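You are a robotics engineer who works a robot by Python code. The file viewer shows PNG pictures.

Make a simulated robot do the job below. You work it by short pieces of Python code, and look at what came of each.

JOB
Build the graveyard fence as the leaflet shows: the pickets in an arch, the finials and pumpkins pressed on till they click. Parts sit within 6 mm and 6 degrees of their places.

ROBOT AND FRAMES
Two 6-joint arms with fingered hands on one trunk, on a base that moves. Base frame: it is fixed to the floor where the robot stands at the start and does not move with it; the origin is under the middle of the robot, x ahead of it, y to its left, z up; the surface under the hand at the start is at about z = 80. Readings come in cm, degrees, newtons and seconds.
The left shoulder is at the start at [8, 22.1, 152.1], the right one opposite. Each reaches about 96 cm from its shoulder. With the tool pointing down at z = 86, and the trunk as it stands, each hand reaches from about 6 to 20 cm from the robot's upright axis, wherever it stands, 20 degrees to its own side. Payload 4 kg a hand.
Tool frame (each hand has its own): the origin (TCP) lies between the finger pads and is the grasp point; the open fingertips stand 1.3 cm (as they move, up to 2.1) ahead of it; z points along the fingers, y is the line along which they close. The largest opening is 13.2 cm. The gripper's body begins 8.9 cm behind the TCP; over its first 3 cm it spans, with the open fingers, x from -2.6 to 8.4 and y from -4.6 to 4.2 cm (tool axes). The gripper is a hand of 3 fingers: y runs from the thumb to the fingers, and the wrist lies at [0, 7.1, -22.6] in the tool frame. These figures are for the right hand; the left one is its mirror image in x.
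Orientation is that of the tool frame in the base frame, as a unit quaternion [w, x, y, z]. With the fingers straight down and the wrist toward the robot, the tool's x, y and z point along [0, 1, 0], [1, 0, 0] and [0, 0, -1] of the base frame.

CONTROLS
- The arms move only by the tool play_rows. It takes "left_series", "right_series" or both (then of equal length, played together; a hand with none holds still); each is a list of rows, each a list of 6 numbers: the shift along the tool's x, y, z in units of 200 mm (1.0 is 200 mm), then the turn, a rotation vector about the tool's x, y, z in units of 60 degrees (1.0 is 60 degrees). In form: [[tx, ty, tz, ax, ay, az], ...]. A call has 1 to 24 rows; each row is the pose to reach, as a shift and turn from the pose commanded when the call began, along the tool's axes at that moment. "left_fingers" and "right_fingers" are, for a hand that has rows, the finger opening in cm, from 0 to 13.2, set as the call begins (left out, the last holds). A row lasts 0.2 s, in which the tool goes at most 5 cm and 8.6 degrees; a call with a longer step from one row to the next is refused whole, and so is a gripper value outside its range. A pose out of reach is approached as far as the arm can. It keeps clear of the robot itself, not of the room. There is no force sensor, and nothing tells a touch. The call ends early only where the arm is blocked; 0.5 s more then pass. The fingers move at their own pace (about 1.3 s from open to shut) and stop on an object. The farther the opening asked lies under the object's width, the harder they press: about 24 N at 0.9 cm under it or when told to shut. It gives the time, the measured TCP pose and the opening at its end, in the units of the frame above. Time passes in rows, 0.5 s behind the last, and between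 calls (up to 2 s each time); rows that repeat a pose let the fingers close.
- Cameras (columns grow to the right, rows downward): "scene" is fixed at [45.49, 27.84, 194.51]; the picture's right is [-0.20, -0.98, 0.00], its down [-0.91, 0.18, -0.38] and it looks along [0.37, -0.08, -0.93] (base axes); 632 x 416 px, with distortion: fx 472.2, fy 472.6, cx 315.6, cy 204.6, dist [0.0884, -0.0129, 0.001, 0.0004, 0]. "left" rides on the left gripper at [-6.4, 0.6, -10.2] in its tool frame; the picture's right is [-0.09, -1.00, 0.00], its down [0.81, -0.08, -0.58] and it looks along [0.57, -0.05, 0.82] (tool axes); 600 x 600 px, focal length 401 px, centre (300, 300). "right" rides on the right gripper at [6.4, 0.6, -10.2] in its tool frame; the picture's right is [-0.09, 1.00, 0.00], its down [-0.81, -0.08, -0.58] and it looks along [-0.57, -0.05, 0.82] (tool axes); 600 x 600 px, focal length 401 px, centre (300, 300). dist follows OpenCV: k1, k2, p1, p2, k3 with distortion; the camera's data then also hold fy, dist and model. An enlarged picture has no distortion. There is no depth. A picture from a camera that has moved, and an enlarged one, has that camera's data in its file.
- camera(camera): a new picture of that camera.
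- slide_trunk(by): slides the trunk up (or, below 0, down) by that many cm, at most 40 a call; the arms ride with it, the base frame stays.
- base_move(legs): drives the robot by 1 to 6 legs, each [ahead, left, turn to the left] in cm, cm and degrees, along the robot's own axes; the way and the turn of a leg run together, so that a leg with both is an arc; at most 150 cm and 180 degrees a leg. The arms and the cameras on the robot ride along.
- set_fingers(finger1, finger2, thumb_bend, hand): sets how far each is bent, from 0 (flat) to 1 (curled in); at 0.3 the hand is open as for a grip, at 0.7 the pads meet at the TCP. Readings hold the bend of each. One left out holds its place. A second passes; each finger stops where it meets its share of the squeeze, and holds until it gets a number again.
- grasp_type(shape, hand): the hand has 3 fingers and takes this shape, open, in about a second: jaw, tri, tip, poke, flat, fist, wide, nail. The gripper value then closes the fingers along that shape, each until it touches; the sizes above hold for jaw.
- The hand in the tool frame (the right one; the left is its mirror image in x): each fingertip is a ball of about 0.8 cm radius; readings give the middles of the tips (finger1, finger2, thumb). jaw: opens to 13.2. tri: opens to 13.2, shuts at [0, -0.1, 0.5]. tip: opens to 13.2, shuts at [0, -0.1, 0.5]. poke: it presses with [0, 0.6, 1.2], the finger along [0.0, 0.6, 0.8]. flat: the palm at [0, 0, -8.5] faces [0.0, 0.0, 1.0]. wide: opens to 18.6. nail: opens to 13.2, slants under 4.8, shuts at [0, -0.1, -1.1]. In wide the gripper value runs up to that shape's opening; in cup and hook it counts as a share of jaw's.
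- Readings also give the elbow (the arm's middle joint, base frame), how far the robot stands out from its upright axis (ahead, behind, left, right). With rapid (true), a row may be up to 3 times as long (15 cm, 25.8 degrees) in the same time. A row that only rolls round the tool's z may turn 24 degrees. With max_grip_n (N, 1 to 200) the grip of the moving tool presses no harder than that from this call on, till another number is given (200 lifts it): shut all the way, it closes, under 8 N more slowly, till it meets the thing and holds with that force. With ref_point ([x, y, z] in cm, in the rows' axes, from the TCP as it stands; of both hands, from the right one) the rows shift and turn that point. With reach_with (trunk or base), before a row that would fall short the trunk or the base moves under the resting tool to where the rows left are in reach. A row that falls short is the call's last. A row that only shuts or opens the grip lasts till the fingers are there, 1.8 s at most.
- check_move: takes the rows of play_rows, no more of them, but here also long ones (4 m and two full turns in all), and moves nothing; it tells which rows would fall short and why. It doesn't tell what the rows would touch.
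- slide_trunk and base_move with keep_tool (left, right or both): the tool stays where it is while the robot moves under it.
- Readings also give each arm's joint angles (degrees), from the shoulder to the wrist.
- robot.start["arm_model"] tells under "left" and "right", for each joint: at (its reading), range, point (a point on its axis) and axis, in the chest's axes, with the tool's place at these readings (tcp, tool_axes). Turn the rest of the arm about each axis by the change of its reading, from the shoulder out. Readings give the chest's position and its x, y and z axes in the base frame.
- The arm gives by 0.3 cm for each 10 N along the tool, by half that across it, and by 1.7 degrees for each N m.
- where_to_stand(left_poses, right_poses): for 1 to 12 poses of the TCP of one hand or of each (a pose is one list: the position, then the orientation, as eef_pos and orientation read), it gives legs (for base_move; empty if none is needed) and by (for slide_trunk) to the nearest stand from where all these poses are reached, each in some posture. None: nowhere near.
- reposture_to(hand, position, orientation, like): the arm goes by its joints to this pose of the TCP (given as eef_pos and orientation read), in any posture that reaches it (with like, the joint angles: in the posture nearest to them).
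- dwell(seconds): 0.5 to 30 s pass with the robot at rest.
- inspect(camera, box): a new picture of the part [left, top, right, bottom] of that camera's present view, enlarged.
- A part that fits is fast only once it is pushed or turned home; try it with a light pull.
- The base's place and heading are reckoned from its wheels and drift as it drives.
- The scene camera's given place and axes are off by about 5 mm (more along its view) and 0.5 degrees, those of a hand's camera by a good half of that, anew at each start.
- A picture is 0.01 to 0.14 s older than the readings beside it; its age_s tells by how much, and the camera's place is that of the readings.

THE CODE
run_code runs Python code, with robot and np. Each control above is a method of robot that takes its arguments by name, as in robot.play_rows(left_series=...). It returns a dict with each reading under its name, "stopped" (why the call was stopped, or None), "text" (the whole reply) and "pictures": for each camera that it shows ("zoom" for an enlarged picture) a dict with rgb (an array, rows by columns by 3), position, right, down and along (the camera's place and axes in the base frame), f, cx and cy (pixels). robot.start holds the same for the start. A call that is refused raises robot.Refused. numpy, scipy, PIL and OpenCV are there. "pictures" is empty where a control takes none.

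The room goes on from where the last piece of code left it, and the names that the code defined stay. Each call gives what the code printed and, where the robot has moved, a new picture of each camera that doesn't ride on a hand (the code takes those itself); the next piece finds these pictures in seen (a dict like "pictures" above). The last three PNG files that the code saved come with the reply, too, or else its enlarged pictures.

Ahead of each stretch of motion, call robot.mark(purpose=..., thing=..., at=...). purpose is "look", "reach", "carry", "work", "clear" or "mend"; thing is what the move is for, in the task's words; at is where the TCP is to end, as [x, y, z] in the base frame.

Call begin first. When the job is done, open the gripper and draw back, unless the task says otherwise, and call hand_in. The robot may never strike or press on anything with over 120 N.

Request:
begin()

```text
The code runs in /workdir/runs/start0.
t: 0.0
left_eef_pos: [72.89, 22.21, 99.02]
left_orientation: [0.175, 0.685, 0.685, 0.175]
left_opening: 13.19
left_shape: jaw
left_bend: [0.3, 0.3, 0.3]
left_fingertips: [[-1.23, 7.47, 0.4], [1.2, 7.38, 0.51], [-0.1, -7.49, 0.34]]
left_joint angles: [0.0, 36.6, 0.0, 56.8, 0.0, -104.6, 0.0]
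left_elbow: [33.41, 21.88, 124.25]
right_eef_pos: [66.34, -21.84, 98.49]
right_orientation: [0.0, 0.707, 0.707, -0.001]
right_opening: 13.19
right_shape: jaw
right_bend: [0.3, 0.3, 0.3]
right_fingertips: [[1.18, 7.35, 0.49], [-1.23, 7.4, 0.48], [0.05, -7.47, 0.37]]
right_joint angles: [-0.2, 54.5, 0.0, 21.4, 0.2, -115.8, 0.3]
right_elbow: [40.57, -21.97, 133.35]
trunk travel left (down, up): [-77.3, 6.7]
robot x, y, heading: [0.03, 0.12, -0.3]
stands out: [80.7, 29.0, 29.3, 29.3]
chest position: [0.63, 0.07, 151.96]
chest axes: [[1.0, 0.0, -0.0039], [0.0, 1.0, 0.0], [0.0039, 0.0, 1.0]]
at 0 s; pictures: scene
```

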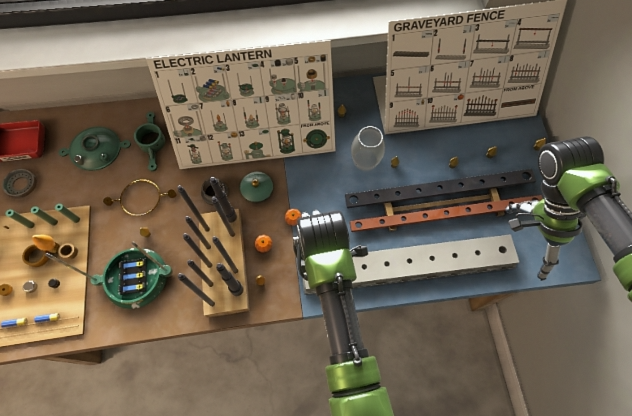

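```python
from PIL import Image
import cv2
def save(p,name):
    Image.fromarray(p['rgb']).save(name)
print(robot.start.keys())
r=robot.inspect(camera='scene',box=[380,0,570,135]); p=r['pictures']['zoom']; print(p['rgb'].shape); save(p,'leaf.png')
r=robot.camera(camera='left'); save(r['pictures']['left'],'l.png')
r=robot.camera(camera='right'); save(r['pictures']['right'],'r.png')
```

```text
dict_keys(['stopped', 'text', 't', 'left_eef_pos', 'left_orientation', 'left_opening', 'left_shape', 'left_bend', 'left_fingertips', 'left_joint angles', 'left_elbow', 'right_eef_pos', 'right_orientation', 'right_opening', 'right_shape', 'right_bend', 'right_fingertips', 'right_joint angles', 'right_elbow', 'trunk travel left (down, up)', 'robot x, y, heading', 'stands out', 'chest position', 'chest axes', 'pictures', 'arm_model'])
(415, 632, 3)
at 0 s; pictures: leaf.png, l.png, r.png
```

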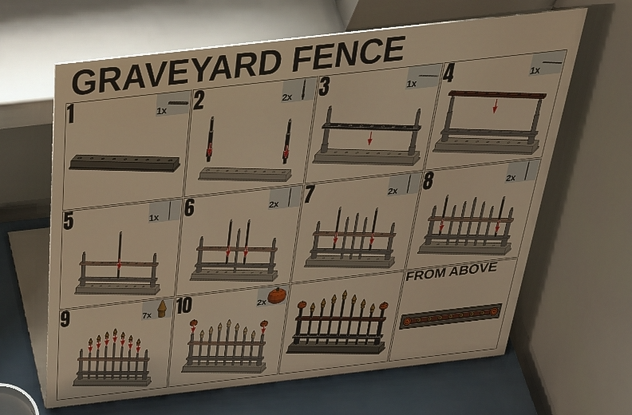

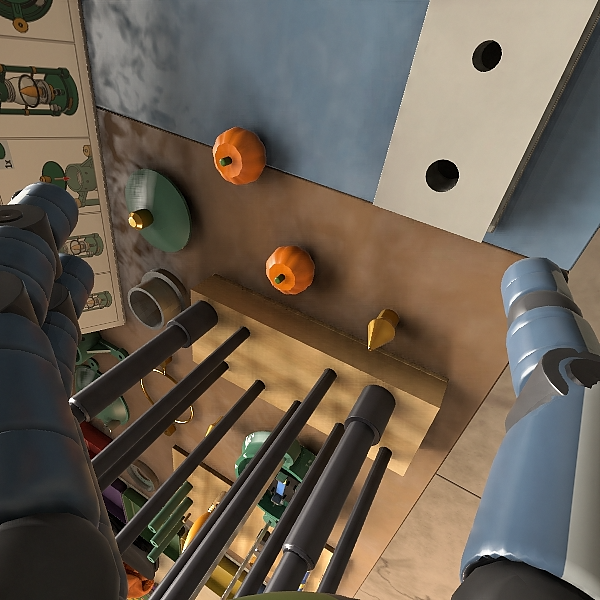

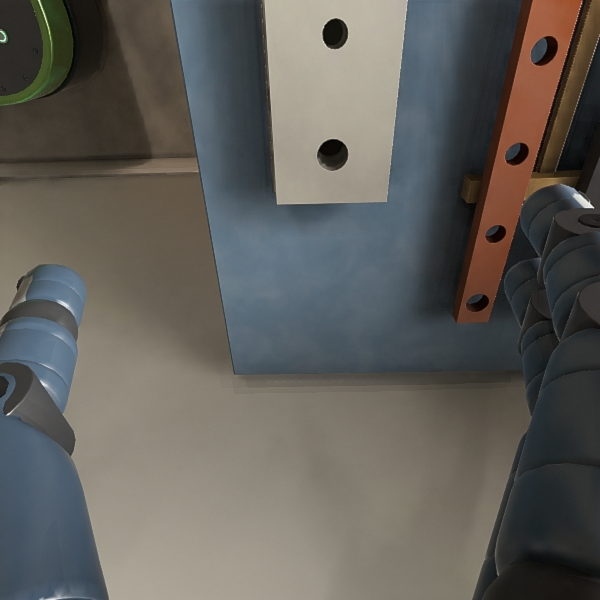

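```python
r=robot.inspect(camera='scene',box=[392,15,482,75]); p=r['pictures']['zoom']; save(p,'leaf1.png')
r=robot.inspect(camera='scene',box=[470,8,560,68]); p=r['pictures']['zoom']; save(p,'leaf2.png')
r=robot.inspect(camera='scene',box=[455,65,550,125]); p=r['pictures']['zoom']; save(p,'leaf3.png')
print({k:v for k,v in p.items() if k!='rgb'})
```

```text
{'position': array([ 45.49,  27.84, 194.51]), 'right': array([-0.1995, -0.9799,  0.    ]), 'down': array([-0.9075,  0.1847, -0.3771]), 'along': array([ 0.3696, -0.0752, -0.9262]), 'f': 3248.8, 'cx': -945.3, 'cy': 948.8, 'age_s': 0.091}
at 0 s; pictures: leaf1.png, leaf2.png, leaf3.png
```

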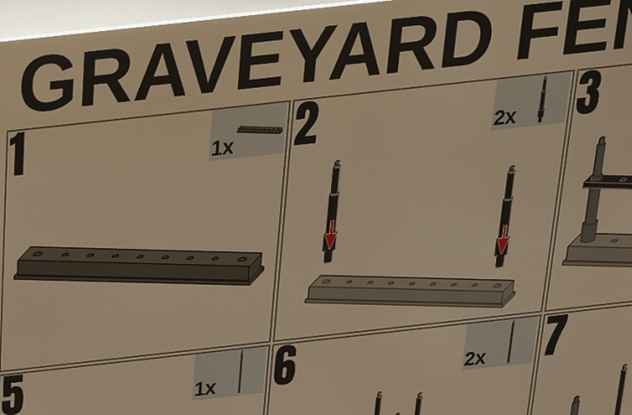

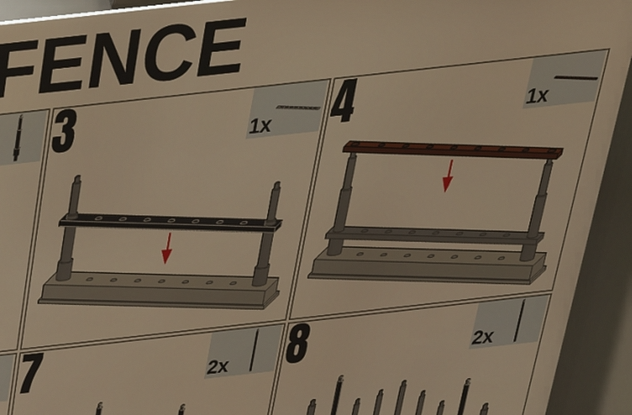

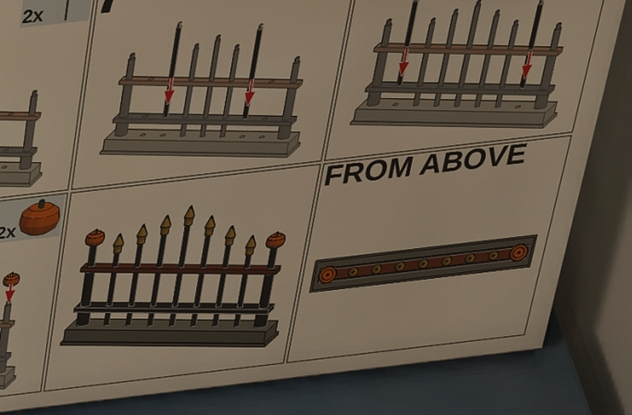

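```python
r=robot.inspect(camera='scene',box=[150,165,330,325]); p=r['pictures']['zoom']; save(p,'a.png'); Z_rack=p
r=robot.inspect(camera='scene',box=[330,120,570,300]); p=r['pictures']['zoom']; save(p,'b.png'); Z_rails=p
r=robot.inspect(camera='scene',box=[385,65,480,135]); p=r['pictures']['zoom']; save(p,'c.png')
print(robot.start['arm_model'])
print({k:v for k,v in robot.start['pictures']['scene'].items() if k!='rgb'})
```

```text
{'left': {'at': [0.0, 36.6, 0.0, 56.79, 0.0, -104.59, 0.01], 'range': [[-107.0, 107.0], [-66.0, 124.0], [0.0, 0.0], [2.0, 147.0], [-164.0, 164.0], [-115.0, 115.0], [-172.0, 172.0]], 'point': [[7.37, 22.08, 10.4], [7.41, 22.08, 0.04], [14.15, 22.08, -8.96], [32.92, 22.08, -27.7], [44.08, 22.08, -30.79], [67.29, 22.08, -29.33], [65.96, 22.08, -36.2]], 'axis': [[-0.0039, 0.0, 1.0], [0.0, -1.0, 0.0], [0.0, 0.0, 0.0], [0.0, -1.0, 0.0], [-0.998, 0.0, -0.0631], [0.0, -1.0, 0.0], [0.1903, 0.0, 0.9817]], 'slides': [False, False, False, False, False, False, False], 'tcp': [72.06, 22.08, -52.48], 'tool_axes': [[-0.0002, 1.0, 0.0001], [0.8744, 0.0002, 0.4853], [0.4853, 0.0002, -0.8744]]}, 'right': {'at': [-0.23, 54.5, 0.0, 21.41, 0.16, -115.79, 0.25], 'range': [[-107.0, 107.0], [-66.0, 124.0], [0.0, 0.0], [2.0, 147.0], [-164.0, 164.0], [-115.0, 115.0], [-172.0, 172.0]], 'point': [[7.37, -22.09, 10.4], [7.41, -22.09, 0.04], [16.59, -22.05, -6.45], [40.21, -21.95, -18.51], [49.93, -21.91, -24.82], [72.51, -21.82, -30.39], [68.04, -21.82, -35.78]], 'axis': [[0.0039, 0.0, -1.0], [0.004, -1.0, 0.0], [0.0, 0.0, 0.0], [0.004, -1.0, 0.0], [0.9709, 0.0039, -0.2395], [0.0034, -1.0, -0.0027], [-0.6382, 0.0, -0.7699]], 'slides': [False, False, False, False, False, False, False], 'tcp': [65.58, -21.82, -52.99], 'tool_axes': [[0.0, 1.0, -0.0001], [1.0, 0.0, 0.006],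 [0.006, -0.0001, -1.0]]}}
{'position': array([ 45.49,  27.84, 194.51]), 'right': array([-0.1995, -0.9799,  0.    ]), 'down': array([-0.9075,  0.1847, -0.3771]), 'along': array([ 0.3696, -0.0752, -0.9262]), 'f': 472.2, 'cx': 315.6, 'cy': 204.6, 'fy': 472.6, 'dist': array([ 0.0884, -0.0129,  0.001 ,  0.0004,  0.    ]), 'model': 'radial', 'age_s': 0.091}
at 0 s; pictures: a.png, b.png, c.png
```

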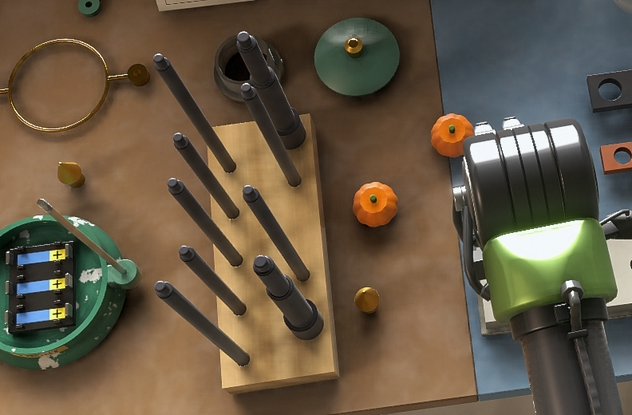

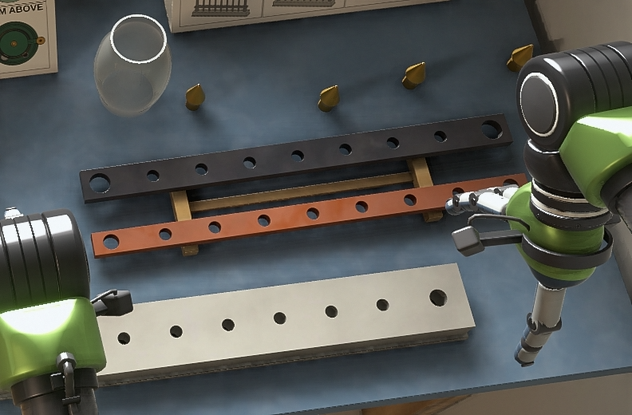

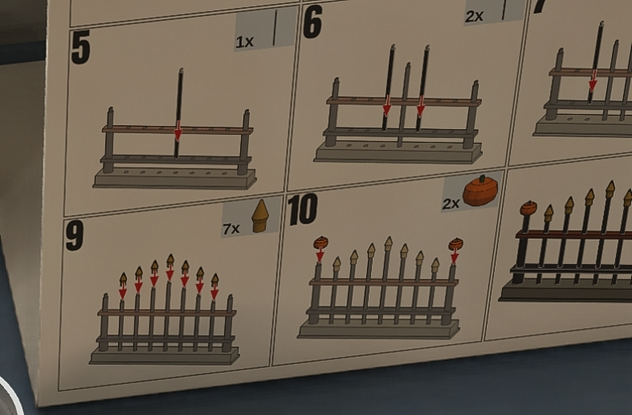

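```python
from scipy.spatial.transform import Rotation as Rot
np.set_printoptions(precision=3,suppress=True,linewidth=150)
def ray(p,u,v):
    if 'dist' in p and p.get('dist') is not None:
        K=np.array([[p['f'],0,p['cx']],[0,p.get('fy',p['f']),p['cy']],[0,0,1.]])
        x,y=cv2.undistortPoints(np.array([[[u,v]]],float),K,np.array(p['dist']))[0,0]
    else:
        x=(u-p['cx'])/p['f']; y=(v-p['cy'])/p['f']
    d=np.array(p['along'])+x*np.array(p['right'])+y*np.array(p['down'])
    return np.array(p['position'],float),d/np.linalg.norm(d)
def atz(p,u,v,z):
    o,d=ray(p,u,v); return o+d*(z-o[2])/d[2]
def proj(p,X):
    X=np.array(X,float)-np.array(p['position'])
    x,y,z=X@np.array(p['right']),X@np.array(p['down']),X@np.array(p['along'])
    x/=z;y/=z
    if 'dist' in p and p.get('dist') is not None:
        k1,k2,p1,p2,k3=p['dist']; r2=x*x+y*y; k=1+k1*r2+k2*r2*r2+k3*r2**3
        x,y=x*k+2*p1*x*y+p2*(r2+2*x*x), y*k+p1*(r2+2*y*y)+2*p2*x*y
    return np.array([p['cx']+p['f']*x,p['cy']+p.get('fy',p['f'])*y])
def tri(*obs):
    A=np.zeros((3,3));b=np.zeros(3);rs=[]
    for p,u,v in obs:
        o,d=ray(p,u,v);M=np.eye(3)-np.outer(d,d);A+=M;b+=M@o;rs.append((o,M))
    X=np.linalg.solve(A,b)
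    return X,[round(float(np.linalg.norm(M@(X-o))),2) for o,M in rs]
def zoom(cam,box,name=None):
    p=robot.inspect(camera=cam,box=[int(b) for b in box])['pictures']['zoom']
    if name: save(p,name)
    return p
def cam(c,name=None):
    p=robot.camera(camera=c)['pictures'][c]
    if name: save(p,name)
    return p
L0=cam('left');R0=cam('right');S0=cam('scene')
print({k:v for k,v in L0.items() if k!='rgb'})
print({k:v for k,v in R0.items() if k!='rgb'})
Zr1=zoom('scene',[160,170,280,250],'a.png')
Zr2=zoom('scene',[160,240,280,320],'b.png')
Zl1=zoom('left',[50,280,450,600],'c.png')
```

```text
{'position': array([ 68.53,  15.71, 108.28]), 'right': array([-0.875, -0.092, -0.476]), 'down': array([-0.341,  0.815,  0.469]), 'along': array([ 0.344,  0.573, -0.744]), 'f': 401.3, 'cx': 300.0, 'cy': 300.0, 'age_s': 0.104}
{'position': array([ 66.96, -15.35, 108.58]), 'right': array([ 0.996, -0.095, -0.001]), 'down': array([-0.077, -0.814,  0.576]), 'along': array([-0.055, -0.574, -0.817]), 'f': 401.3, 'cx': 300.0, 'cy': 300.0, 'age_s': 0.092}
at 0 s; pictures: a.png, b.png, c.png
```

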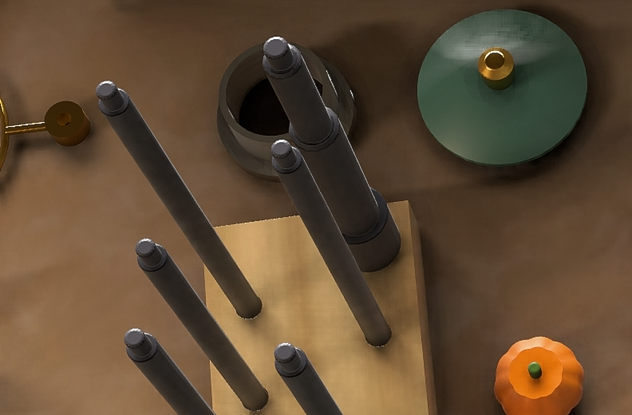

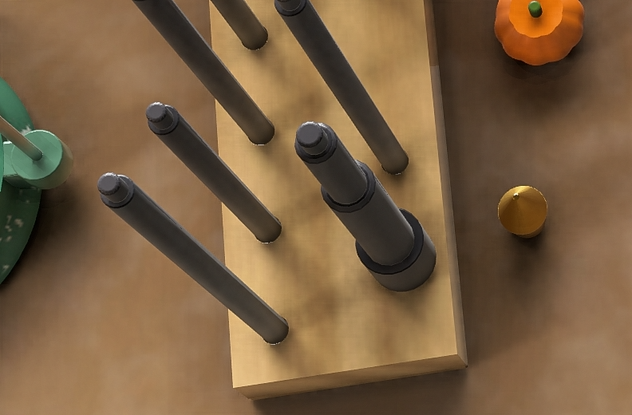

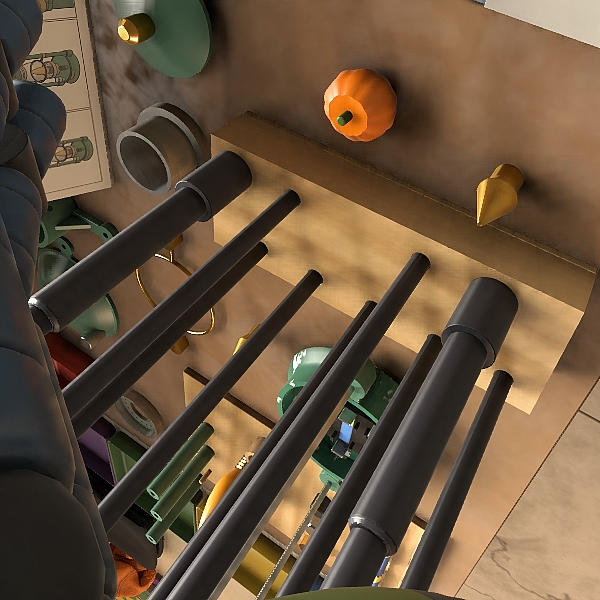

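```python
print('finial tip',tri((Zr2,516,195),(Zl1,480,225)))
print('pumpkin stem',tri((Zr1,535,369),(Zl1,342,120)))
print('lid knob',tri((Zr1,496,59),(Zl1,126,32)))
print('rack corner FR top',tri((Zr1,409,201),(Zl1,211,134)))
print('rack corner near R top',tri((Zr2,458,355),(Zl1,584,312)))
print('rack corner near L top',tri((Zr2,233,388),(Zl1,530,414)))
print('rack corner near R bot',tri((Zr2,467,366),(Zl1,596,267)))
Zb=zoom('scene',[430,220,530,286],'a.png')
Zrb=zoom('right',[250,0,590,340],'b.png')
Zlb=zoom('left',[350,0,600,250],'c.png')
```

```text
finial tip (array([73.381, 35.607, 85.178]), [0.36, 0.36])
pumpkin stem (array([82.509, 33.561, 83.613]), [0.33, 0.33])
lid knob (array([99.012, 33.087, 83.386]), [0.37, 0.37])
rack corner FR top (array([92.182, 38.284, 83.632]), [0.35, 0.35])
rack corner near R top (array([67.164, 39.298, 84.11 ]), [0.23, 0.23])
rack corner near L top (array([67.686, 49.3  , 83.916]), [0.29, 0.29])
rack corner near R bot (array([67.307, 39.344, 80.389]), [0.25, 0.25])
at 0 s; pictures: a.png, b.png, c.png
```

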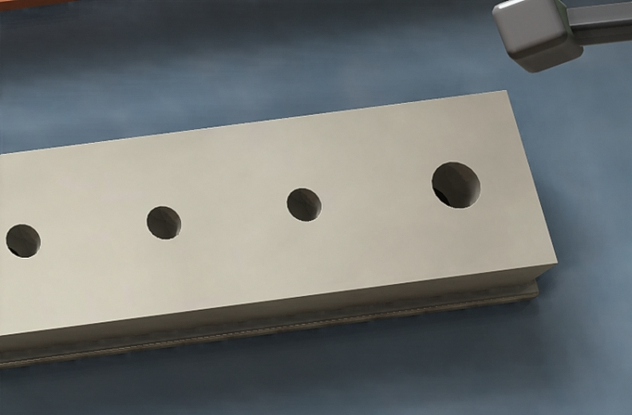

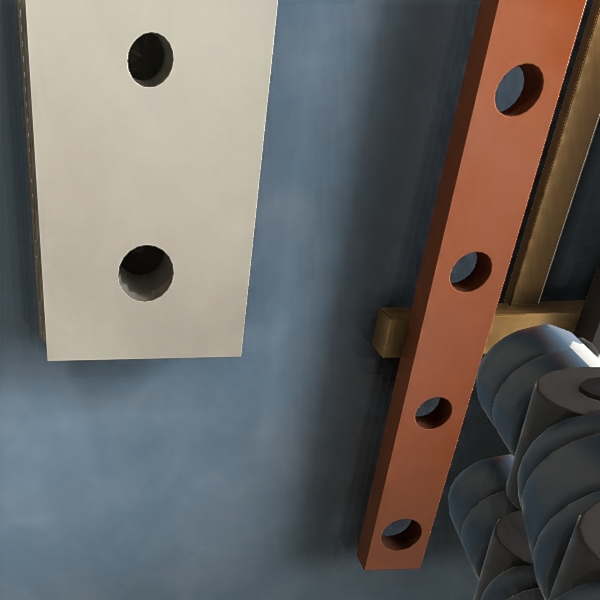

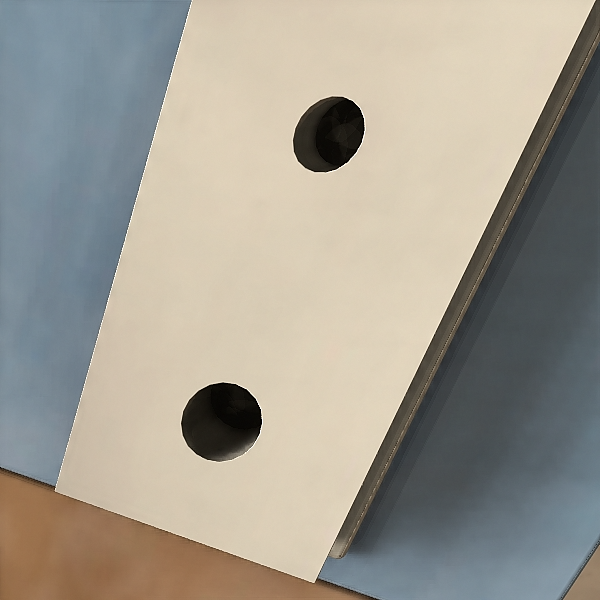

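```python
print('base R hole',tri((Zb,456,185),(Zrb,146,273)))
print('base 7 hole',tri((Zb,304.5,204.5),(Zrb,150.5,59.5)))
print('base corner far R',tri((Zb,507,90),(Zrb,241,356)))
print('base corner near R',tri((Zb,557,263),(Zrb,48,360)))
for z in (83,83.5,84,84.5):
    print(z,'R',atz(Zrb,146,273,z),atz(Zrb,150.5,59.5,z),atz(Zrb,241,356,z),atz(Zrb,48,360,z))
    print(z,'L',atz(Zlb,221.5,422,z),atz(Zlb,328.5,134,z),atz(Zlb,55,491,z),atz(Zlb,316,583,z))
    print(z,'S',atz(Zb,456,185,z),atz(Zb,304.5,204.5,z),atz(Zb,164,222,z),atz(Zb,23,241,z))
Zo1=zoom('scene',[335,175,435,241],'a.png')
Zo2=zoom('scene',[440,160,545,229],'b.png')
Zo3=zoom('scene',[325,90,560,180],'c.png')
```

```text
base R hole (array([ 68.148, -20.841,  88.464]), [0.18, 0.18])
base 7 hole (array([ 68.838, -16.001,  86.241]), [0.35, 0.35])
base corner far R (array([ 69.659, -20.821,  94.957]), [0.21, 0.21])
base corner near R (array([ 64.887, -23.618,  87.645]), [0.08, 0.08])
83 R [ 68.301 -22.499  83.   ] [ 68.736 -16.246  83.   ] [ 71.719 -25.886  83.   ] [ 64.458 -25.356  83.   ]
83 L [71.868 22.596 83.   ] [71.448 16.403 83.   ] [75.683 25.435 83.   ] [68.452 25.943 83.   ]
83 S [ 69.452 -23.207  83.   ] [ 69.876 -17.186  83.   ] [ 70.29  -11.636  83.   ] [70.648 -6.076 83.   ]
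83.5 R [ 68.275 -22.359  83.5  ] [ 68.702 -16.228  83.5  ] [ 71.626 -25.68   83.5  ] [ 64.507 -25.161  83.5  ]
83.5 L [71.802 22.46  83.5  ] [71.39 16.39 83.5 ] [75.541 25.243 83.5  ] [68.454 25.741 83.5  ]
83.5 S [ 69.344 -22.978  83.5  ] [ 69.766 -16.984  83.5  ] [ 70.178 -11.459  83.5  ] [70.535 -5.924 83.5  ]
84 R [ 68.249 -22.219  84.   ] [ 68.667 -16.211  84.   ] [ 71.533 -25.474  84.   ] [ 64.556 -24.965  84.   ]
84 L [71.736 22.324 84.   ] [71.332 16.376 84.   ] [75.4   25.051 84.   ] [68.456 25.538 84.   ]
84 S [ 69.237 -22.749  84.   ] [ 69.657 -16.782  84.   ] [ 70.067 -11.282  84.   ] [70.422 -5.772 84.   ]
84.5 R [ 68.223 -22.08   84.5  ] [ 68.632 -16.193  84.5  ] [ 71.44  -25.268  84.5  ] [ 64.605 -24.769  84.5  ]
84.5 L [71.67  22.187 84.5  ] [71.275 16.362 84.5  ] [75.258 24.858 84.5  ] [68.457 25.336 84.5  ]
84.5 S [ 69.129 -22.52   84.5  ] [ 69.548 -16.58   84.5  ] [ 69.956 -11.105  84.5  ] [70.309 -5.62  84.5  ]
at 0 s; pictures: a.png, b.png, c.png
```

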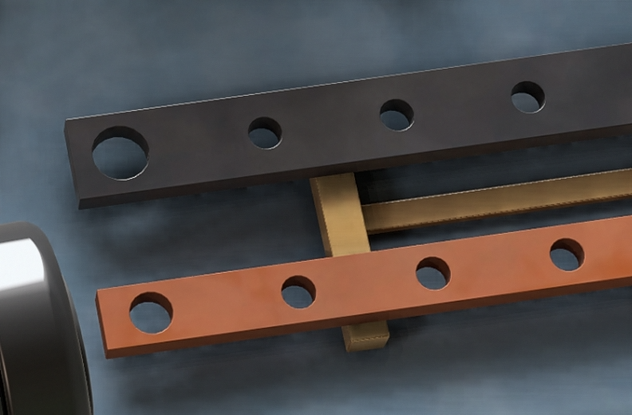

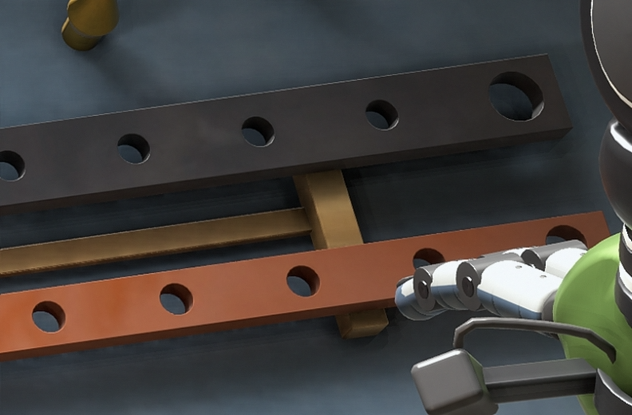

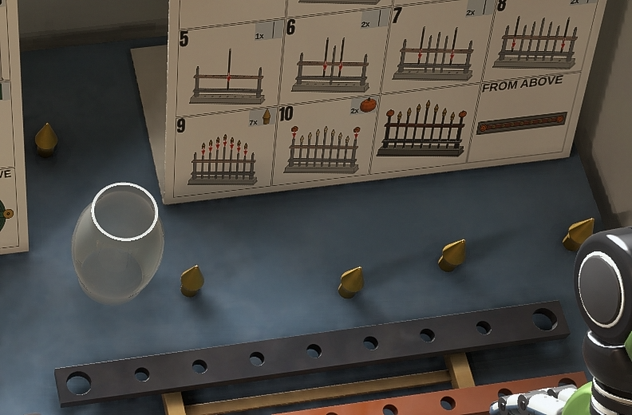

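```python
from scipy.optimize import least_squares
AM=robot.start['arm_model']
ACT=[0,1,3,4,5,6]
def fk_chest(h,q):
    m=AM[h]; R=np.eye(3); t=np.zeros(3); pts=[]
    for i in range(7):
        p=np.array(m['point'][i]); pts.append(R@p+t)
        if i==2: continue
        a=np.array(m['axis'][i]); a=a/np.linalg.norm(a)
        Ri=Rot.from_rotvec(a*np.radians(q[i]-m['at'][i])).as_matrix()
        t=R@(p-Ri@p)+t; R=R@Ri
    return R@np.array(m['tcp'])+t, R@np.array(m['tool_axes']).T, np.array(pts)
CH0=(np.array(robot.start['chest position']),np.array(robot.start['chest axes']).T)
def fk(h,q,ch=CH0):
    p,R,pts=fk_chest(h,q); return ch[1]@p+ch[0],ch[1]@R,pts@ch[1].T+ch[0]
def ik(h,p,R,q0,ch=CH0):
    rg=np.array(AM[h]['range'])[ACT]
    def f(x):
        q=np.zeros(7);q[ACT]=x
        pp,RR,_=fk(h,q,ch)
        return np.r_[pp-p,20*Rot.from_matrix(RR@R.T).as_rotvec()]
    x0=np.clip(np.array(q0,float)[ACT],rg[:,0]+.01,rg[:,1]-.01)
    s=least_squares(f,x0,bounds=(rg[:,0],rg[:,1]),xtol=1e-6,ftol=1e-8)
    q=np.zeros(7);q[ACT]=s.x
    return q,np.linalg.norm(s.fun)
def q2R(q): return Rot.from_quat([q[1],q[2],q[3],q[0]]).as_matrix()
def R2q(R):
    x=Rot.from_matrix(R).as_quat(); return [float(x[3]),float(x[0]),float(x[1]),float(x[2])]
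for h in ('left','right'):
    print(fk(h,robot.start[h+'_joint angles'])[:2])
# rods
rods={'L5':((Zr1,249,308),(Zr1,107,88)),'L4':((Zr1,255,399),(Zr1,147,247)),'L3':((Zr2,261,133),(Zr1,136,336)),'L2':((Zr2,268,231),(Zr2,157,111)),'L1':((Zr2,275,332),(Zr2,109,183)),
 'P2':((Zr1,372,243),(Zr1,277,47)),'R4':((Zr1,378,335),(Zr1,282,149)),'R2':((Zr2,395,162),(Zr1,286,352)),'P1':((Zr2,404,260),(Zr2,311,135))}
for k,(b,t) in rods.items():
    B=atz(*b,84.0)
    o,d=ray(*t)
    s=((B[:2]-o[:2])@d[:2])/(d[:2]@d[:2]); T=o+s*d
    print(k,B,T)
for n,(u,v) in dict(F3=(46,150),F4=(191,291),F5=(347,291),F6=(449,264),F7=(574,246),glass=(113,280),leafL=(170,203),leafR=(572,156),leafback=(131,49),lantR=(28,250)).items():
    print(n,atz(Zo3,u,v,80.3))
for n,(u,v) in dict(edge1=(0,372),edge2=(300,319),edge3=(599,282),F2=(145,234),tablefar=(545,125)).items(): print(n,atz(S0,u,v,80))
print(atz(R0,234,374,80),atz(R0,172,0,80),atz(R0,520,372,80),atz(L0,570,270,80))
```

```text
(array([72.486, 22.148, 99.205]), array([[-0.   ,  0.876,  0.482],
       [ 1.   ,  0.   ,  0.   ],
       [ 0.   ,  0.482, -0.876]]))
(array([ 65.993, -21.772,  98.711]), array([[ 0.001,  1.   ,  0.002],
       [ 1.   , -0.001,  0.   ],
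       [ 0.   ,  0.002, -1.   ]]))
L5 [88.432 46.309 84.   ] [ 88.425  46.324 109.457]
L4 [83.877 46.553 84.   ] [ 83.876  46.553 104.274]
L3 [79.265 46.786 84.   ] [ 79.274  46.77  106.894]
L2 [74.655 47.008 84.   ] [ 74.647  47.021 104.443]
L1 [70.049 47.24  84.   ] [ 70.013  47.285 111.946]
P2 [90.547 40.13  84.   ] [ 90.514  40.249 106.192]
R4 [85.863 40.474 84.   ] [ 85.853  40.506 106.718]
R2 [76.679 40.924 84.   ] [ 76.663  40.963 109.243]
P1 [72.111 41.146 84.   ] [ 72.08   41.207 106.06 ]
F3 [116.526   5.838  80.3  ]
F4 [97.879 -4.548 80.3  ]
F5 [ 94.823 -19.554  80.3  ]
F6 [ 95.67  -30.365  80.3  ]
F7 [ 95.11  -43.243  80.3  ]
glass [100.582   2.666  80.3  ]
leafL [107.91   -5.062  80.3  ]
leafR [105.05  -46.917  80.3  ]
leafback [127.006  -5.803  80.3  ]
lantR [105.521  10.153  80.3  ]
edge1 [66.105 94.706 80.   ]
edge2 [63.255 28.005 80.   ]
edge3 [ 58.232 -43.714  80.   ]
F2 [91.95  62.371 80.   ]
tablefar [101.767 -47.919  80.   ]
[ 57.583 -43.821  80.   ] [ 59.737 -13.865  80.   ] [ 86.032 -46.219  80.   ] [62.902 27.292 80.   ]
at 0 s; pictures: none, as the robot has not moved
```

```python
Zs=zoom('scene',[300,20,420,185],'a.png')
Zf2=zoom('scene',[100,170,200,300],'b.png')
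Zbase=zoom('right',[0,0,240,240],'c.png')
for z in (0,10,20,30,40): print(z,atz(R0,72,40,z),atz(R0,40,98,z),atz(R0,0,105,z),'skirt',atz(R0,10,160,z),atz(R0,190,160,z),atz(R0,10,178,z))
for z in (95,100,105,108,110): print(z,'fenceTL',atz(S0,388,22,z),'lantTR',atz(S0,331,41,z),'lantTL',atz(S0,148,59,z))
print(atz(S0,182,168,80),atz(S0,334,152,80))
for z in (90,92,94,96): print('glass rim',atz(Zo3,125,211,z),atz(Zo3,92,211,z))
```

```text
0 [ 14.859 -14.681   0.   ] [  2.056 -25.426   0.   ] [ -8.502 -25.99   -0.   ] skirt [-12.837 -38.965   0.   ] [ 34.819 -43.486   0.   ] [-15.294 -43.576   0.   ]
10 [ 19.657 -14.743  10.   ] [  8.033 -24.498  10.   ] [ -1.553 -25.01   10.   ] skirt [ -5.487 -36.79   10.   ] [ 37.78  -40.895  10.   ] [ -7.719 -40.977  10.   ]
20 [ 24.456 -14.804  20.   ] [ 14.011 -23.57   20.   ] [  5.397 -24.03   20.   ] skirt [  1.862 -34.615  20.   ] [ 40.74  -38.304  20.   ] [ -0.143 -38.377  20.   ]
30 [ 29.254 -14.866  30.   ] [ 19.988 -22.642  30.   ] [ 12.347 -23.05   30.   ] skirt [  9.211 -32.44   30.   ] [ 43.7   -35.712  30.   ] [  7.432 -35.777  30.   ]
40 [ 34.053 -14.928  40.   ] [ 25.966 -21.714  40.   ] [ 19.297 -22.07   40.   ] skirt [ 16.56  -30.266  40.   ] [ 46.66  -33.121  40.   ] [ 15.007 -33.178  40.   ]
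95 fenceTL [132.664  -9.518  95.   ] lantTR [129.71    6.592  95.   ] lantTL [133.023  53.671  95.   ]
100 fenceTL [128.284  -7.641 100.   ] lantTR [125.478   7.659 100.   ] lantTL [128.625  52.373 100.   ]
105 fenceTL [123.904  -5.764 105.   ] lantTR [121.246   8.727 105.   ] lantTL [124.227  51.075 105.   ]
108 fenceTL [121.276  -4.638 108.   ] lantTR [118.707   9.367 108.   ] lantTL [121.588  50.297 108.   ]
110 fenceTL [119.524  -3.887 110.   ] lantTR [117.014   9.795 110.   ] lantTL [119.828  49.777 110.   ]
[108.736  51.57   80.   ] [105.414  10.503  80.   ]
glass rim [102.615   2.015  90.   ] [103.222   4.997  90.   ]
glass rim [101.522   2.509  92.   ] [102.117   5.434  92.   ]
glass rim [100.428   3.004  94.   ] [101.012   5.871  94.   ]
glass rim [99.335  3.498 96.   ] [99.907  6.309 96.   ]
at 0 s; pictures: a.png, b.png, c.png
```

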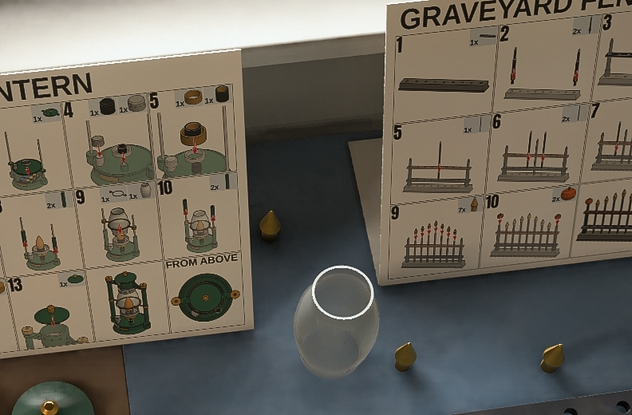

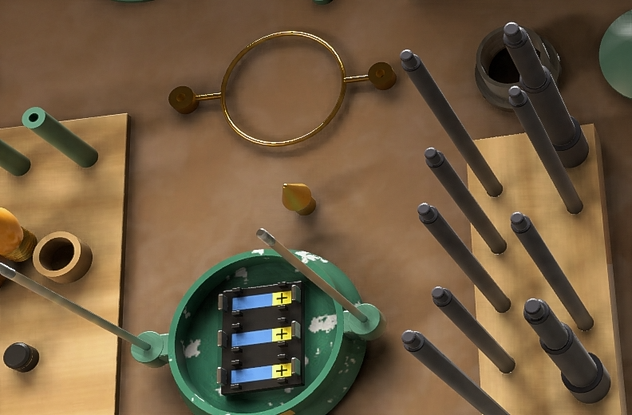

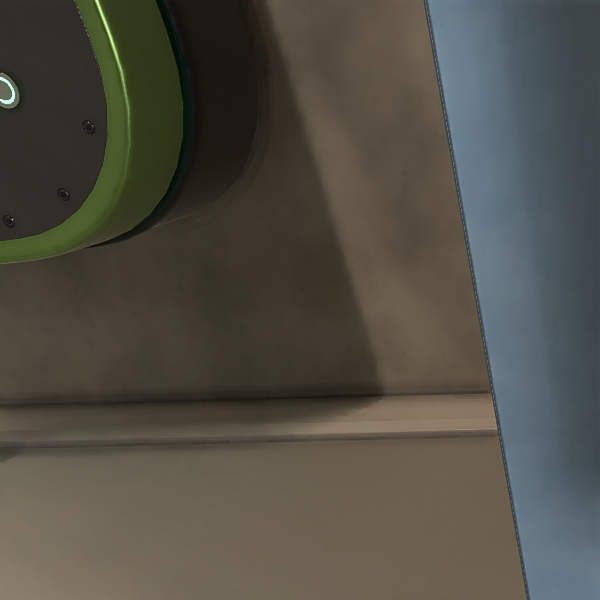

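```python
def Rdown(psi,tilt=0,az=0):
    a=np.radians(psi); y=np.array([np.cos(a),np.sin(a),0]); z=np.array([0,0,-1.]); R=np.c_[np.cross(y,z),y,z]
    b=np.radians(az); ax=np.array([np.sin(b),-np.cos(b),0])  # tilt>0: fingers point toward azimuth az
    return Rot.from_rotvec(ax*np.radians(tilt)).as_matrix()@R
def chest(x,y,z,hd=0): return (np.array([x+0.63,y,z]),Rot.from_euler('z',hd,degrees=True).as_matrix()@CH0[1])
def ikb(h,p,R,ch,sg):
    best=None
    for q0 in ([0,20,0,80,0,-70,150*sg],[0,20,0,80,30*sg,-70,120*sg],[0,20,0,80,-30*sg,-70,120*sg]):
        q,e=ik(h,np.array(p,float),R,q0,ch)
        if best is None or e<best[1]-1e-3: best=(q,e)
        if e<0.01: break
    return best
for (u,v) in [(388,240),(347,185),(314,143),(311,135)]:
    o,d=ray(Zr2,u,v); B=np.array([72.1,41.17]); s=((B-o[:2])@d[:2])/(d[:2]@d[:2]); print((o+s*d))
P={'P1':(72,41.2,103.5),'P2':(90.5,40.2,103.5),'L1hi':(70,47,120),'postL':(71.7,22.3,103.5),'postR':(68.2,-22.2,103.5),'c_hi':(70,0,131),'c_lo':(70,0,109),'7hi':(71.3,16.4,124),'1hi':(68.7,-16.3,124),'rail':(88,-8,85),'railhi':(70,0,109),'raillo':(70,0,89)}
for st in [(20,0,152),(20,10,152),(32,10,158)]:
  print(st)
  for sg,psi in ((1,150),(-1,-150),(-1,175.5)):
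    print(' psi',psi)
    for n,p in P.items():
        q,e=ikb('left',p,Rdown(psi),chest(*st),sg)
        print('   ',n,q.round(0)[ACT],round(e,1))
```

```text
[72.089 41.192 88.277]
[72.075 41.219 98.377]
[ 72.044  41.281 105.095]
[ 72.081  41.207 106.055]
(20, 0, 152)
 psi 150
    P1 [ 31.  11. 102.  34. -91. 127.] 0.0
    P2 [ 21.  38.  61.  31. -73. 127.] 0.0
    L1hi [  38.   26.  111.   41. -114.  136.] 0.0
    postL [  6.   2. 113.  22. -82. 148.] 0.0
    postR [-43.  23.  83.   8. -65. 172.] 8.1
    c_hi [ -29.   32.  125.   -2. -115.  172.] 2.8
    c_lo [-26.   9. 115.   6. -84. 172.] 1.9
    7hi [  -3.   21.  129.   18. -113.  166.] 0.0
    1hi [ -45.   34.  107.   -8. -100.  172.] 6.8
    rail [-26.  47.  12.   8. -16. 169.] 2.2
    railhi [-26.   9. 115.   6. -84. 172.] 1.9
    raillo [-26.   3.  87.   6. -51. 172.] 0.9
 psi -150
    P1 [  22.    7.  108.   -6.  -75. -172.] 0.2
    P2 [  15.   34.   68.  -11.  -63. -163.] 0.0
    L1hi [  30.   21.  120.   -1. -101. -172.] 3.2
    postL [  -5.    2.  113.  -22.  -82. -148.] 0.0
    postR [ -55.   35.   66.  -40.  -95. -101.] 0.0
    c_hi [ -38.   32.  120.  -48. -115. -150.] 3.8
    c_lo [ -36.   14.  108.  -37. -100. -128.] 0.0
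    7hi [ -14.   22.  128.  -30. -115. -157.] 0.2
    1hi [ -51.   39.   94.  -45. -115. -127.] 0.8
    rail [-31.  48.  12. -51. -43. -85.] 4.2
    railhi [ -36.   14.  108.  -37. -100. -128.] 0.0
    raillo [ -36.    9.   80.  -37.  -74. -109.] 0.0
 psi 175.5
    P1 [  15.    3.  109.  -11.  -68. -172.] 11.2
    P2 [  11.   33.   68.  -10.  -59. -172.] 8.9
    L1hi [  36.   26.  117.   24. -108. -172.] 12.7
    postL [  -4.   -0.  116.   -7.  -74. -172.] 3.8
    postR [ -53.   28.   78.  -29.  -78. -133.] 0.0
    c_hi [ -32.   32.  124.  -20. -115. -168.] 1.6
    c_lo [ -32.   10.  113.  -17.  -87. -158.] 0.0
    7hi [  -7.   21.  131.   -1. -111. -172.] 2.3
    1hi [ -48.   36.  102.  -27. -105. -151.] 0.0
    rail [ -29.   47.   12.  -41.  -23. -123.] 2.5
    railhi [ -32.   10.  113.  -17.  -87. -158.] 0.0
    raillo [ -32.    5.   86.  -21.  -56. -146.] 0.0
(20, 10, 152)
 psi 150
    P1 [ 18.   5. 110.  29. -86. 137.] 0.0
    P2 [ 12.  32.  70.  27. -72. 137.] 0.0
    L1hi [  27.   20.  122.   36. -113.  146.] 0.0
    postL [ -9.   3. 113.  13. -78. 161.] 0.0
    postR [-48.  38.  57.  12. -55. 172.] 9.7
    c_hi [ -41.   39.  113.  -10. -113.  172.] 4.6
    c_lo [-35.  16. 105.   5. -80. 172.] 5.0
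    7hi [ -18.   23.  126.    8. -110.  172.] 0.6
    1hi [-51.  42.  90.  -7. -92. 172.] 9.1
    rail [-33.  48.  11.  10. -11. 172.] 5.8
    railhi [-35.  16. 105.   5. -80. 172.] 5.0
    raillo [-33.  12.  76.   9. -47. 172.] 3.8
 psi -150
    P1 [   8.    3.  112.  -14.  -78. -160.] 0.0
    P2 [   5.   31.   73.  -17.  -67. -153.] 0.0
    L1hi [  18.   17.  127.   -8. -104. -172.] 0.2
    postL [ -20.    5.  110.  -29.  -87. -136.] 0.0
    postR [-60.  59.  20. -41. -81. -83.] 0.0
    c_hi [ -46.   40.  106.  -49. -115. -140.] 3.2
    c_lo [ -45.   24.   94.  -39. -102. -119.] 0.0
    7hi [ -28.   25.  121.  -37. -115. -149.] 0.7
    1hi [ -56.   51.   72.  -44. -112. -115.] 0.0
    rail [-38.  49.  12. -52. -43. -78.] 7.9
    railhi [ -45.   24.   94.  -39. -102. -119.] 0.0
    raillo [-45.  21.  64. -40. -77. -99.] 0.0
 psi 175.5
    P1 [   5.    0.  114.   -9.  -72. -172.] 7.4
    P2 [   4.   29.   75.   -8.  -63. -172.] 6.1
    L1hi [  24.   20.  126.   18. -109. -172.] 9.5
    postL [ -14.    2.  113.   -6.  -76. -171.] 0.0
    postR [ -58.   44.   50.  -33.  -71. -121.] 0.0
    c_hi [ -42.   40.  111.  -26. -115. -161.] 0.0
    c_lo [ -42.   19.  102.  -23.  -87. -148.] 0.0
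    7hi [ -23.   24.  126.  -12. -110. -170.] 0.0
    1hi [ -55.   45.   83.  -30.  -99. -142.] 0.0
    rail [ -36.   48.   12.  -49.  -23. -108.] 6.2
    railhi [ -42.   19.  102.  -23.  -87. -148.] 0.0
    raillo [ -42.   14.   73.  -28.  -57. -134.] 0.0
(32, 10, 158)
 psi 150
    P1 [ 26. -14. 119.  33. -82. 126.] 0.0
    P2 [ 15.  12.  91.  28. -74. 134.] 0.0
    L1hi [  38.   -0.  136.   40. -113.  136.] 0.0
    postL [-14. -18. 122.  11. -66. 163.] 0.0
    postR [-54.  24.  69.  17. -49. 172.] 12.2
    c_hi [ -53.   24.  129.  -19. -115.  172.] 6.7
    c_lo [-40.  -2. 115.   9. -71. 172.] 7.5
    7hi [ -24.    2.  143.    5. -104.  172.] 2.0
    1hi [-60.  29. 104. -10. -93. 172.] 12.0
    rail [-38.  44.   5.  14.  -5. 172.] 3.5
    railhi [-40.  -2. 115.   9. -71. 172.] 7.5
    raillo [-39.  -2.  81.  14. -37. 172.] 5.8
 psi -150
    P1 [  12.  -17.  122.  -12.  -66. -161.] 0.0
    P2 [   6.   10.   93.  -17.  -67. -154.] 0.0
    L1hi [  23.   -6.  142.   -7.  -96. -172.] 1.6
    postL [ -28.  -14.  119.  -33.  -83. -125.] 0.0
    postR [-69.  43.  42. -39. -92. -80.] 0.0
    c_hi [ -59.   21.  123.  -55. -115. -134.] 5.2
    c_lo [ -56.    9.  104.  -42. -105. -108.] 0.0
    7hi [ -38.    5.  138.  -42. -115. -141.] 1.0
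    1hi [ -67.   36.   87.  -47. -115. -109.] 1.7
    rail [-45.  43.  12. -52. -47. -70.] 5.2
    railhi [ -56.    9.  104.  -42. -105. -108.] 0.0
    raillo [-56.  10.  70. -41. -79. -86.] 0.0
 psi 175.5
    P1 [   2.  -22.  123.  -14.  -58. -172.] 7.1
    P2 [   4.    8.   95.  -10.  -61. -172.] 6.3
    L1hi [  10.  -15.  145.  -12.  -83. -172.] 11.8
    postL [ -21.  -18.  122.  -11.  -66. -163.] 0.0
    postR [ -69.   33.   60.  -37.  -76. -112.] 0.0
    c_hi [ -54.   23.  127.  -34. -115. -155.] 1.0
    c_lo [ -54.    4.  111.  -29.  -86. -136.] 0.0
    7hi [ -32.    3.  142.  -18. -107. -164.] 0.0
    1hi [ -66.   32.   96.  -35. -103. -135.] 0.0
    rail [-43.  41.  12. -57. -27. -95.] 3.3
    railhi [ -54.    4.  111.  -29.  -86. -136.] 0.0
    raillo [ -54.    3.   78.  -35.  -58. -117.] 0.0
at 0 s; pictures: none, as the robot has not moved
```

```python
def pose(p,R): return [float(x) for x in p]+R2q(R)
for tilt in (0,20):
    r=robot.where_to_stand(right_poses=[pose((115.5,6,83),Rdown(160,tilt,10))]); print(tilt,r['text'])
r=robot.where_to_stand(right_poses=[pose((115.5,6,83),Rdown(160)),pose((70,0,125),Rdown(170))]); print(r['text'])
r=robot.where_to_stand(right_poses=[pose((94,-43,83),Rdown(60)),pose((97,-4,83),Rdown(170))]); print(r['text'])
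```

```text
0 legs: [[52.5, 15.0, 0.0]]
by: -20.0
20 legs: [[45.0, 22.5, 0.0]]
by: -20.0
legs: [[45.0, 7.5, 0.0], [0.0, 0.0, 30.0]]
by: -50.0
legs: [[45.0, 0.0, 0.0]]
by: -20.0
at 0 s; pictures: scene
```

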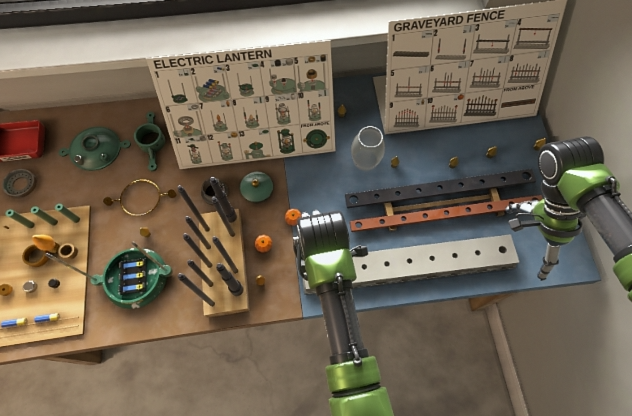

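```python
# camera corrections: scene (base frame), hands (camera frame): [dx,dy,dz, rx,ry,rz(deg)]
CORR={'scene':np.zeros(6),'left':np.zeros(6),'right':np.zeros(6)}
def which(p):
    if 'cam' in p: return p['cam']
    return 'scene' if np.linalg.norm(np.array(p['position'])-[45.49,27.84,194.51])<0.1 else None
for p in (L0,Zl1,Zlb): p['cam']='left'
for p in (R0,Zrb,Zbase): p['cam']='right'
def corr(p,C=None):
    C=C or CORR; c=C[which(p)]
    M=np.c_[p['right'],p['down'],p['along']]
    U,_,Vt=np.linalg.svd(M); M=U@Vt
    M2=M@Rot.from_rotvec(np.radians(c[3:])).as_matrix()
    d=dict(p); d['position']=np.array(p['position'])+M@c[:3]; d['right'],d['down'],d['along']=M2.T
    return d
pts={
'F1tip':[(Zr2,516,195),(Zl1,480,225)],
'pk1':[(Zr1,535,369),(Zl1,342,120)],
'knob':[(Zr1,496,59),(Zl1,126,32)],
'rFR':[(Zr1,409,201),(Zl1,211,134)],
'rNR':[(Zr2,458,355),(Zl1,584,312)],
'rNL':[(Zr2,233,388),(Zl1,530,414)],
'rNRb':[(Zr2,467,366),(Zl1,596,267)],
'hR':[(Zb,456,185),(Zrb,146,273)],
'h1':[(Zb,304.5,204.5),(Zrb,150.5,59.5)],
'cFR':[(Zb,507,90),(Zrb,241,356)],
'cNR':[(Zb,557,263),(Zrb,48,360)],
'o3':[(Zo2,176,298.5),(Zrb,519.5,89.5)],
'o2':[(Zo2,303,281),(Zrb,471,271.5)],
'tcorner':[(S0,599,282),(R0,234,374)],
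'hL':[(Zlb,221.5,422)],'h7':[(Zlb,328.5,134),(Z_rails,124,338.5)],
'h2':[(Zb,164,222)],'h3':[(Zb,23,241)],
'cNL':[(Zlb,316,583),(Z_rack,481,334)],'cFL':[(Zlb,55,491)],
}
names=list(pts)
def res(x):
    C={'scene':x[:6],'left':x[6:12],'right':x[12:18]}
    X=dict(zip(names,x[18:].reshape(-1,3))); r=[]
    for n in names:
        for p,u,v in pts[n]:
            o,d=ray(corr(p,C),u,v); e=X[n]-o; e=e-d*(e@d)
            r+=list(e/(0.15 if p is S0 else 0.05))
    r+=list(x[:3]/[.4,.4,.7])+list(x[3:6]/.4)+list(x[6:9]/.2)+list(x[9:12]/.25)+list(x[12:15]/.2)+list(x[15:18]/.25)
    top=['hR','h1','cFR','cNR','hL','h7','h2','h3','cNL','cFL']; zt=np.mean([X[n][2] for n in top])
    r+=[(X[n][2]-zt)/.02 for n in top]
    r+=[(X['rNRb'][2]-X['tcorner'][2])/.1,(X['tcorner'][2]-80)/.3,(X['o3'][2]-X['o2'][2])/.02,(X['rFR'][2]-X['rNR'][2])/.03,(X['rNL'][2]-X['rNR'][2])/.03]
    u=X['hL']-X['hR'];u=u/np.linalg.norm(u)
    for n in ('h1','h2','h3','h7'): r.append(np.cross(u,X[n]-X['hR'])[2]/.02)
    s=np.linalg.norm(X['h7']-X['h1'])/6
    r+=[(np.linalg.norm(X['h2']-X['h1'])-s)/.02,(np.linalg.norm(X['h3']-X['h2'])-s)/.02,(np.linalg.norm(X['o3']-X['o2'])-s)/.03,(np.linalg.norm(X['hL']-X['h7'])-np.linalg.norm(X['hR']-X['h1']))/.02]
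    return np.array(r)
x0=np.r_[np.zeros(18),np.concatenate([atz(*pts[n][-1],84) for n in names])]
s=least_squares(res,x0); print(s.cost); print(s.x[:18].reshape(3,6))
for n,X in zip(names,s.x[18:].reshape(-1,3)): print(n,X)
CORR={'scene':s.x[:6],'left':s.x[6:12],'right':s.x[12:18]}; BA0=dict(zip(names,s.x[18:].reshape(-1,3)))
```

```text
2189.0916150554826
[[-0.359  3.719 11.144  1.06   1.051  0.209]
 [-0.335 -1.548 -1.708  0.594  1.343  0.626]
 [ 0.066 -1.765 -1.024  1.56   0.028 -0.187]]
F1tip [72.832 32.852 85.724]
pk1 [81.43  30.799 84.075]
knob [95.991 29.806 84.737]
rFR [89.687 34.549 85.254]
rNR [66.954 36.083 85.299]
rNL [67.468 44.971 85.343]
rNRb [67.101 36.09  81.656]
hR [ 68.455 -19.414  85.457]
h1 [ 68.894 -13.211  85.516]
cFR [ 71.428 -22.086  85.486]
cNR [ 65.094 -21.552  85.487]
o3 [ 78.527 -15.127  86.175]
o2 [ 78.199 -19.547  86.191]
tcorner [ 58.729 -38.655  81.508]
hL [71.243 18.965 85.509]
h7 [70.785 12.676 85.536]
h2 [69.23  -8.827 85.488]
h3 [69.553 -4.438 85.465]
cNL [67.953 23.557 85.427]
cFL [74.78  22.114 85.486]
at 0 s; pictures: none, as the robot has not moved
```

```python
pts['h7']=[(Zlb,328.5,134)]; pts['h6']=[(Z_rails,124,338.5)]; pts['cNL']=[(Zlb,316,583)]
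names=list(pts)
_res=res
def res(x):
    r=list(_res(x)); X=dict(zip(names,x[18:].reshape(-1,3)))
    r+=list((X['h6']-(X['h1']+(X['h7']-X['h1'])*5/6))/.03)
    return np.array(r)
x0=np.r_[np.zeros(18),np.concatenate([atz(*pts[n][-1],84) for n in names])]
s=least_squares(res,x0); print(s.cost); print(s.x[:18].reshape(3,6))
for n,X in zip(names,s.x[18:].reshape(-1,3)): print(n,X)
CORR={'scene':s.x[:6],'left':s.x[6:12],'right':s.x[12:18]}; BA0=dict(zip(names,s.x[18:].reshape(-1,3)))
```

```text
9.632577693616966
[[-0.06   0.154  0.251 -0.345 -0.044 -0.073]
 [ 0.078  0.141 -0.106 -0.051  0.058  0.073]
 [ 0.183 -0.01   0.101  0.186 -0.015  0.207]]
F1tip [72.95  35.886 84.942]
pk1 [81.99  33.718 83.63 ]
knob [98.113 33.11  83.768]
rFR [91.505 38.341 83.818]
rNR [66.699 39.632 83.817]
rNL [67.205 49.567 83.813]
rNRb [66.834 39.691 80.034]
hR [ 68.46  -22.113  84.282]
h1 [ 68.867 -16.203  84.282]
cFR [ 71.68  -25.345  84.282]
cNR [ 64.791 -24.817  84.281]
o3 [ 80.282 -18.138  82.766]
o2 [ 79.963 -23.589  82.766]
tcorner [ 57.792 -43.504  80.031]
hL [71.524 22.365 84.28 ]
h7 [71.116 16.457 84.28 ]
h2 [ 69.246 -10.755  84.282]
h3 [69.618 -5.308 84.28 ]
cNL [68.264 25.54  84.281]
cFL [75.157 25.051 84.281]
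h6 [70.738 11.025 84.278]
at 0 s; pictures: none, as the robot has not moved
```

```python
def A(p,u,v,z): return atz(corr(p),u,v,z)
def onvert(p,u,v,xy):
    o,d=ray(corr(p),u,v); xy=np.array(xy[:2]); s=((xy-o[:2])@d[:2])/(d[:2]@d[:2]); return o+s*d
ROD={}
for k,(b,t) in rods.items():
    B=A(*b,83.85); T=onvert(*t,B); ROD[k]=T; print(k,B,T)
for z in (83,84,85,86):
    a,b=A(Zo1,120.5,153,z),A(Zo2,515.5,96,z); c,d=A(Zo1,151,312.5,z),A(Zo2,303,281,z)
    print(z,'black',a,b,np.linalg.norm(a-b),'orange',c,d,np.linalg.norm(c-d), A(Zrb,401,534,z),A(Zrb,471,271.5,z),A(Zrb,519.5,89.5,z))
Zfa=zoom('scene',[320,95,365,125]); Zfb=zoom('scene',[372,145,417,175]); Zfc=zoom('scene',[440,140,505,175]); Zfd=zoom('scene',[515,128,560,158]); Zfe=zoom('scene',[122,217,167,247])
im=np.vstack([np.hstack([cv2.resize(p['rgb'],(632,415)) for p in (Zfa,Zfb)]),np.hstack([cv2.resize(p['rgb'],(632,415)) for p in (Zfc,Zfe)])]); Image.fromarray(im).save('a.png')
print([p['rgb'].shape for p in (Zfa,Zfb,Zfc,Zfd,Zfe)])
Zf1=zoom('left',[335,280,435,380],'b.png'); Zf1['cam']='left'
Zp=zoom('left',[195,110,335,310],'c.png'); Zp['cam']='left'
```

```text
L5 [87.579 46.535 83.85 ] [ 87.61   46.465 109.45 ]
L4 [83.047 46.776 83.85 ] [ 83.082  46.706 104.263]
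L3 [78.457 47.006 83.85 ] [ 78.513  46.909 106.911]
L2 [73.866 47.227 83.85 ] [ 73.909  47.163 104.46 ]
L1 [69.278 47.456 83.85 ] [ 69.326  47.397 112.008]
P2 [89.688 40.377 83.85 ] [ 89.673  40.432 106.191]
R4 [85.03  40.716 83.85 ] [ 85.042  40.68  106.743]
R2 [75.889 41.158 83.85 ] [ 75.909  41.113 109.337]
P1 [71.339 41.376 83.85 ] [ 71.348  41.359 106.163]
83 black [88.578  9.332 83.   ] [ 86.229 -35.244  83.   ] 44.638127444166514 orange [81.681  9.702 83.   ] [ 79.895 -23.479  83.   ] 33.2292880031986 [ 79.142 -34.796  83.   ] [ 79.841 -23.53   83.   ] [ 80.176 -18.112  83.   ]
84 black [88.19   9.499 84.   ] [ 85.863 -34.676  84.   ] 44.23677584952624 orange [81.356  9.866 84.   ] [ 79.586 -23.017  84.   ] 32.930515888585894 [ 78.671 -34.036  84.   ] [ 79.343 -23.212  84.   ] [ 79.665 -18.007  84.   ]
85 black [87.802  9.666 85.   ] [ 85.496 -34.108  85.   ] 43.835424254885965 orange [81.03 10.03 85.  ] [ 79.276 -22.555  85.   ] 32.631743773973206 [ 78.2   -33.275  85.   ] [ 78.844 -22.894  85.   ] [ 79.153 -17.901  85.   ]
86 black [87.415  9.833 86.   ] [ 85.129 -33.541  86.   ] 43.43407266024569 orange [80.704 10.193 86.   ] [ 78.966 -22.093  86.   ] 32.332971659360496 [ 77.729 -32.515  86.   ] [ 78.346 -22.575  86.   ] [ 78.642 -17.795  86.   ]
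[(415, 632, 3), (415, 632, 3), (415, 632, 3), (415, 632, 3), (415, 632, 3)]
at 0 s; pictures: a.png, b.png, c.png
```

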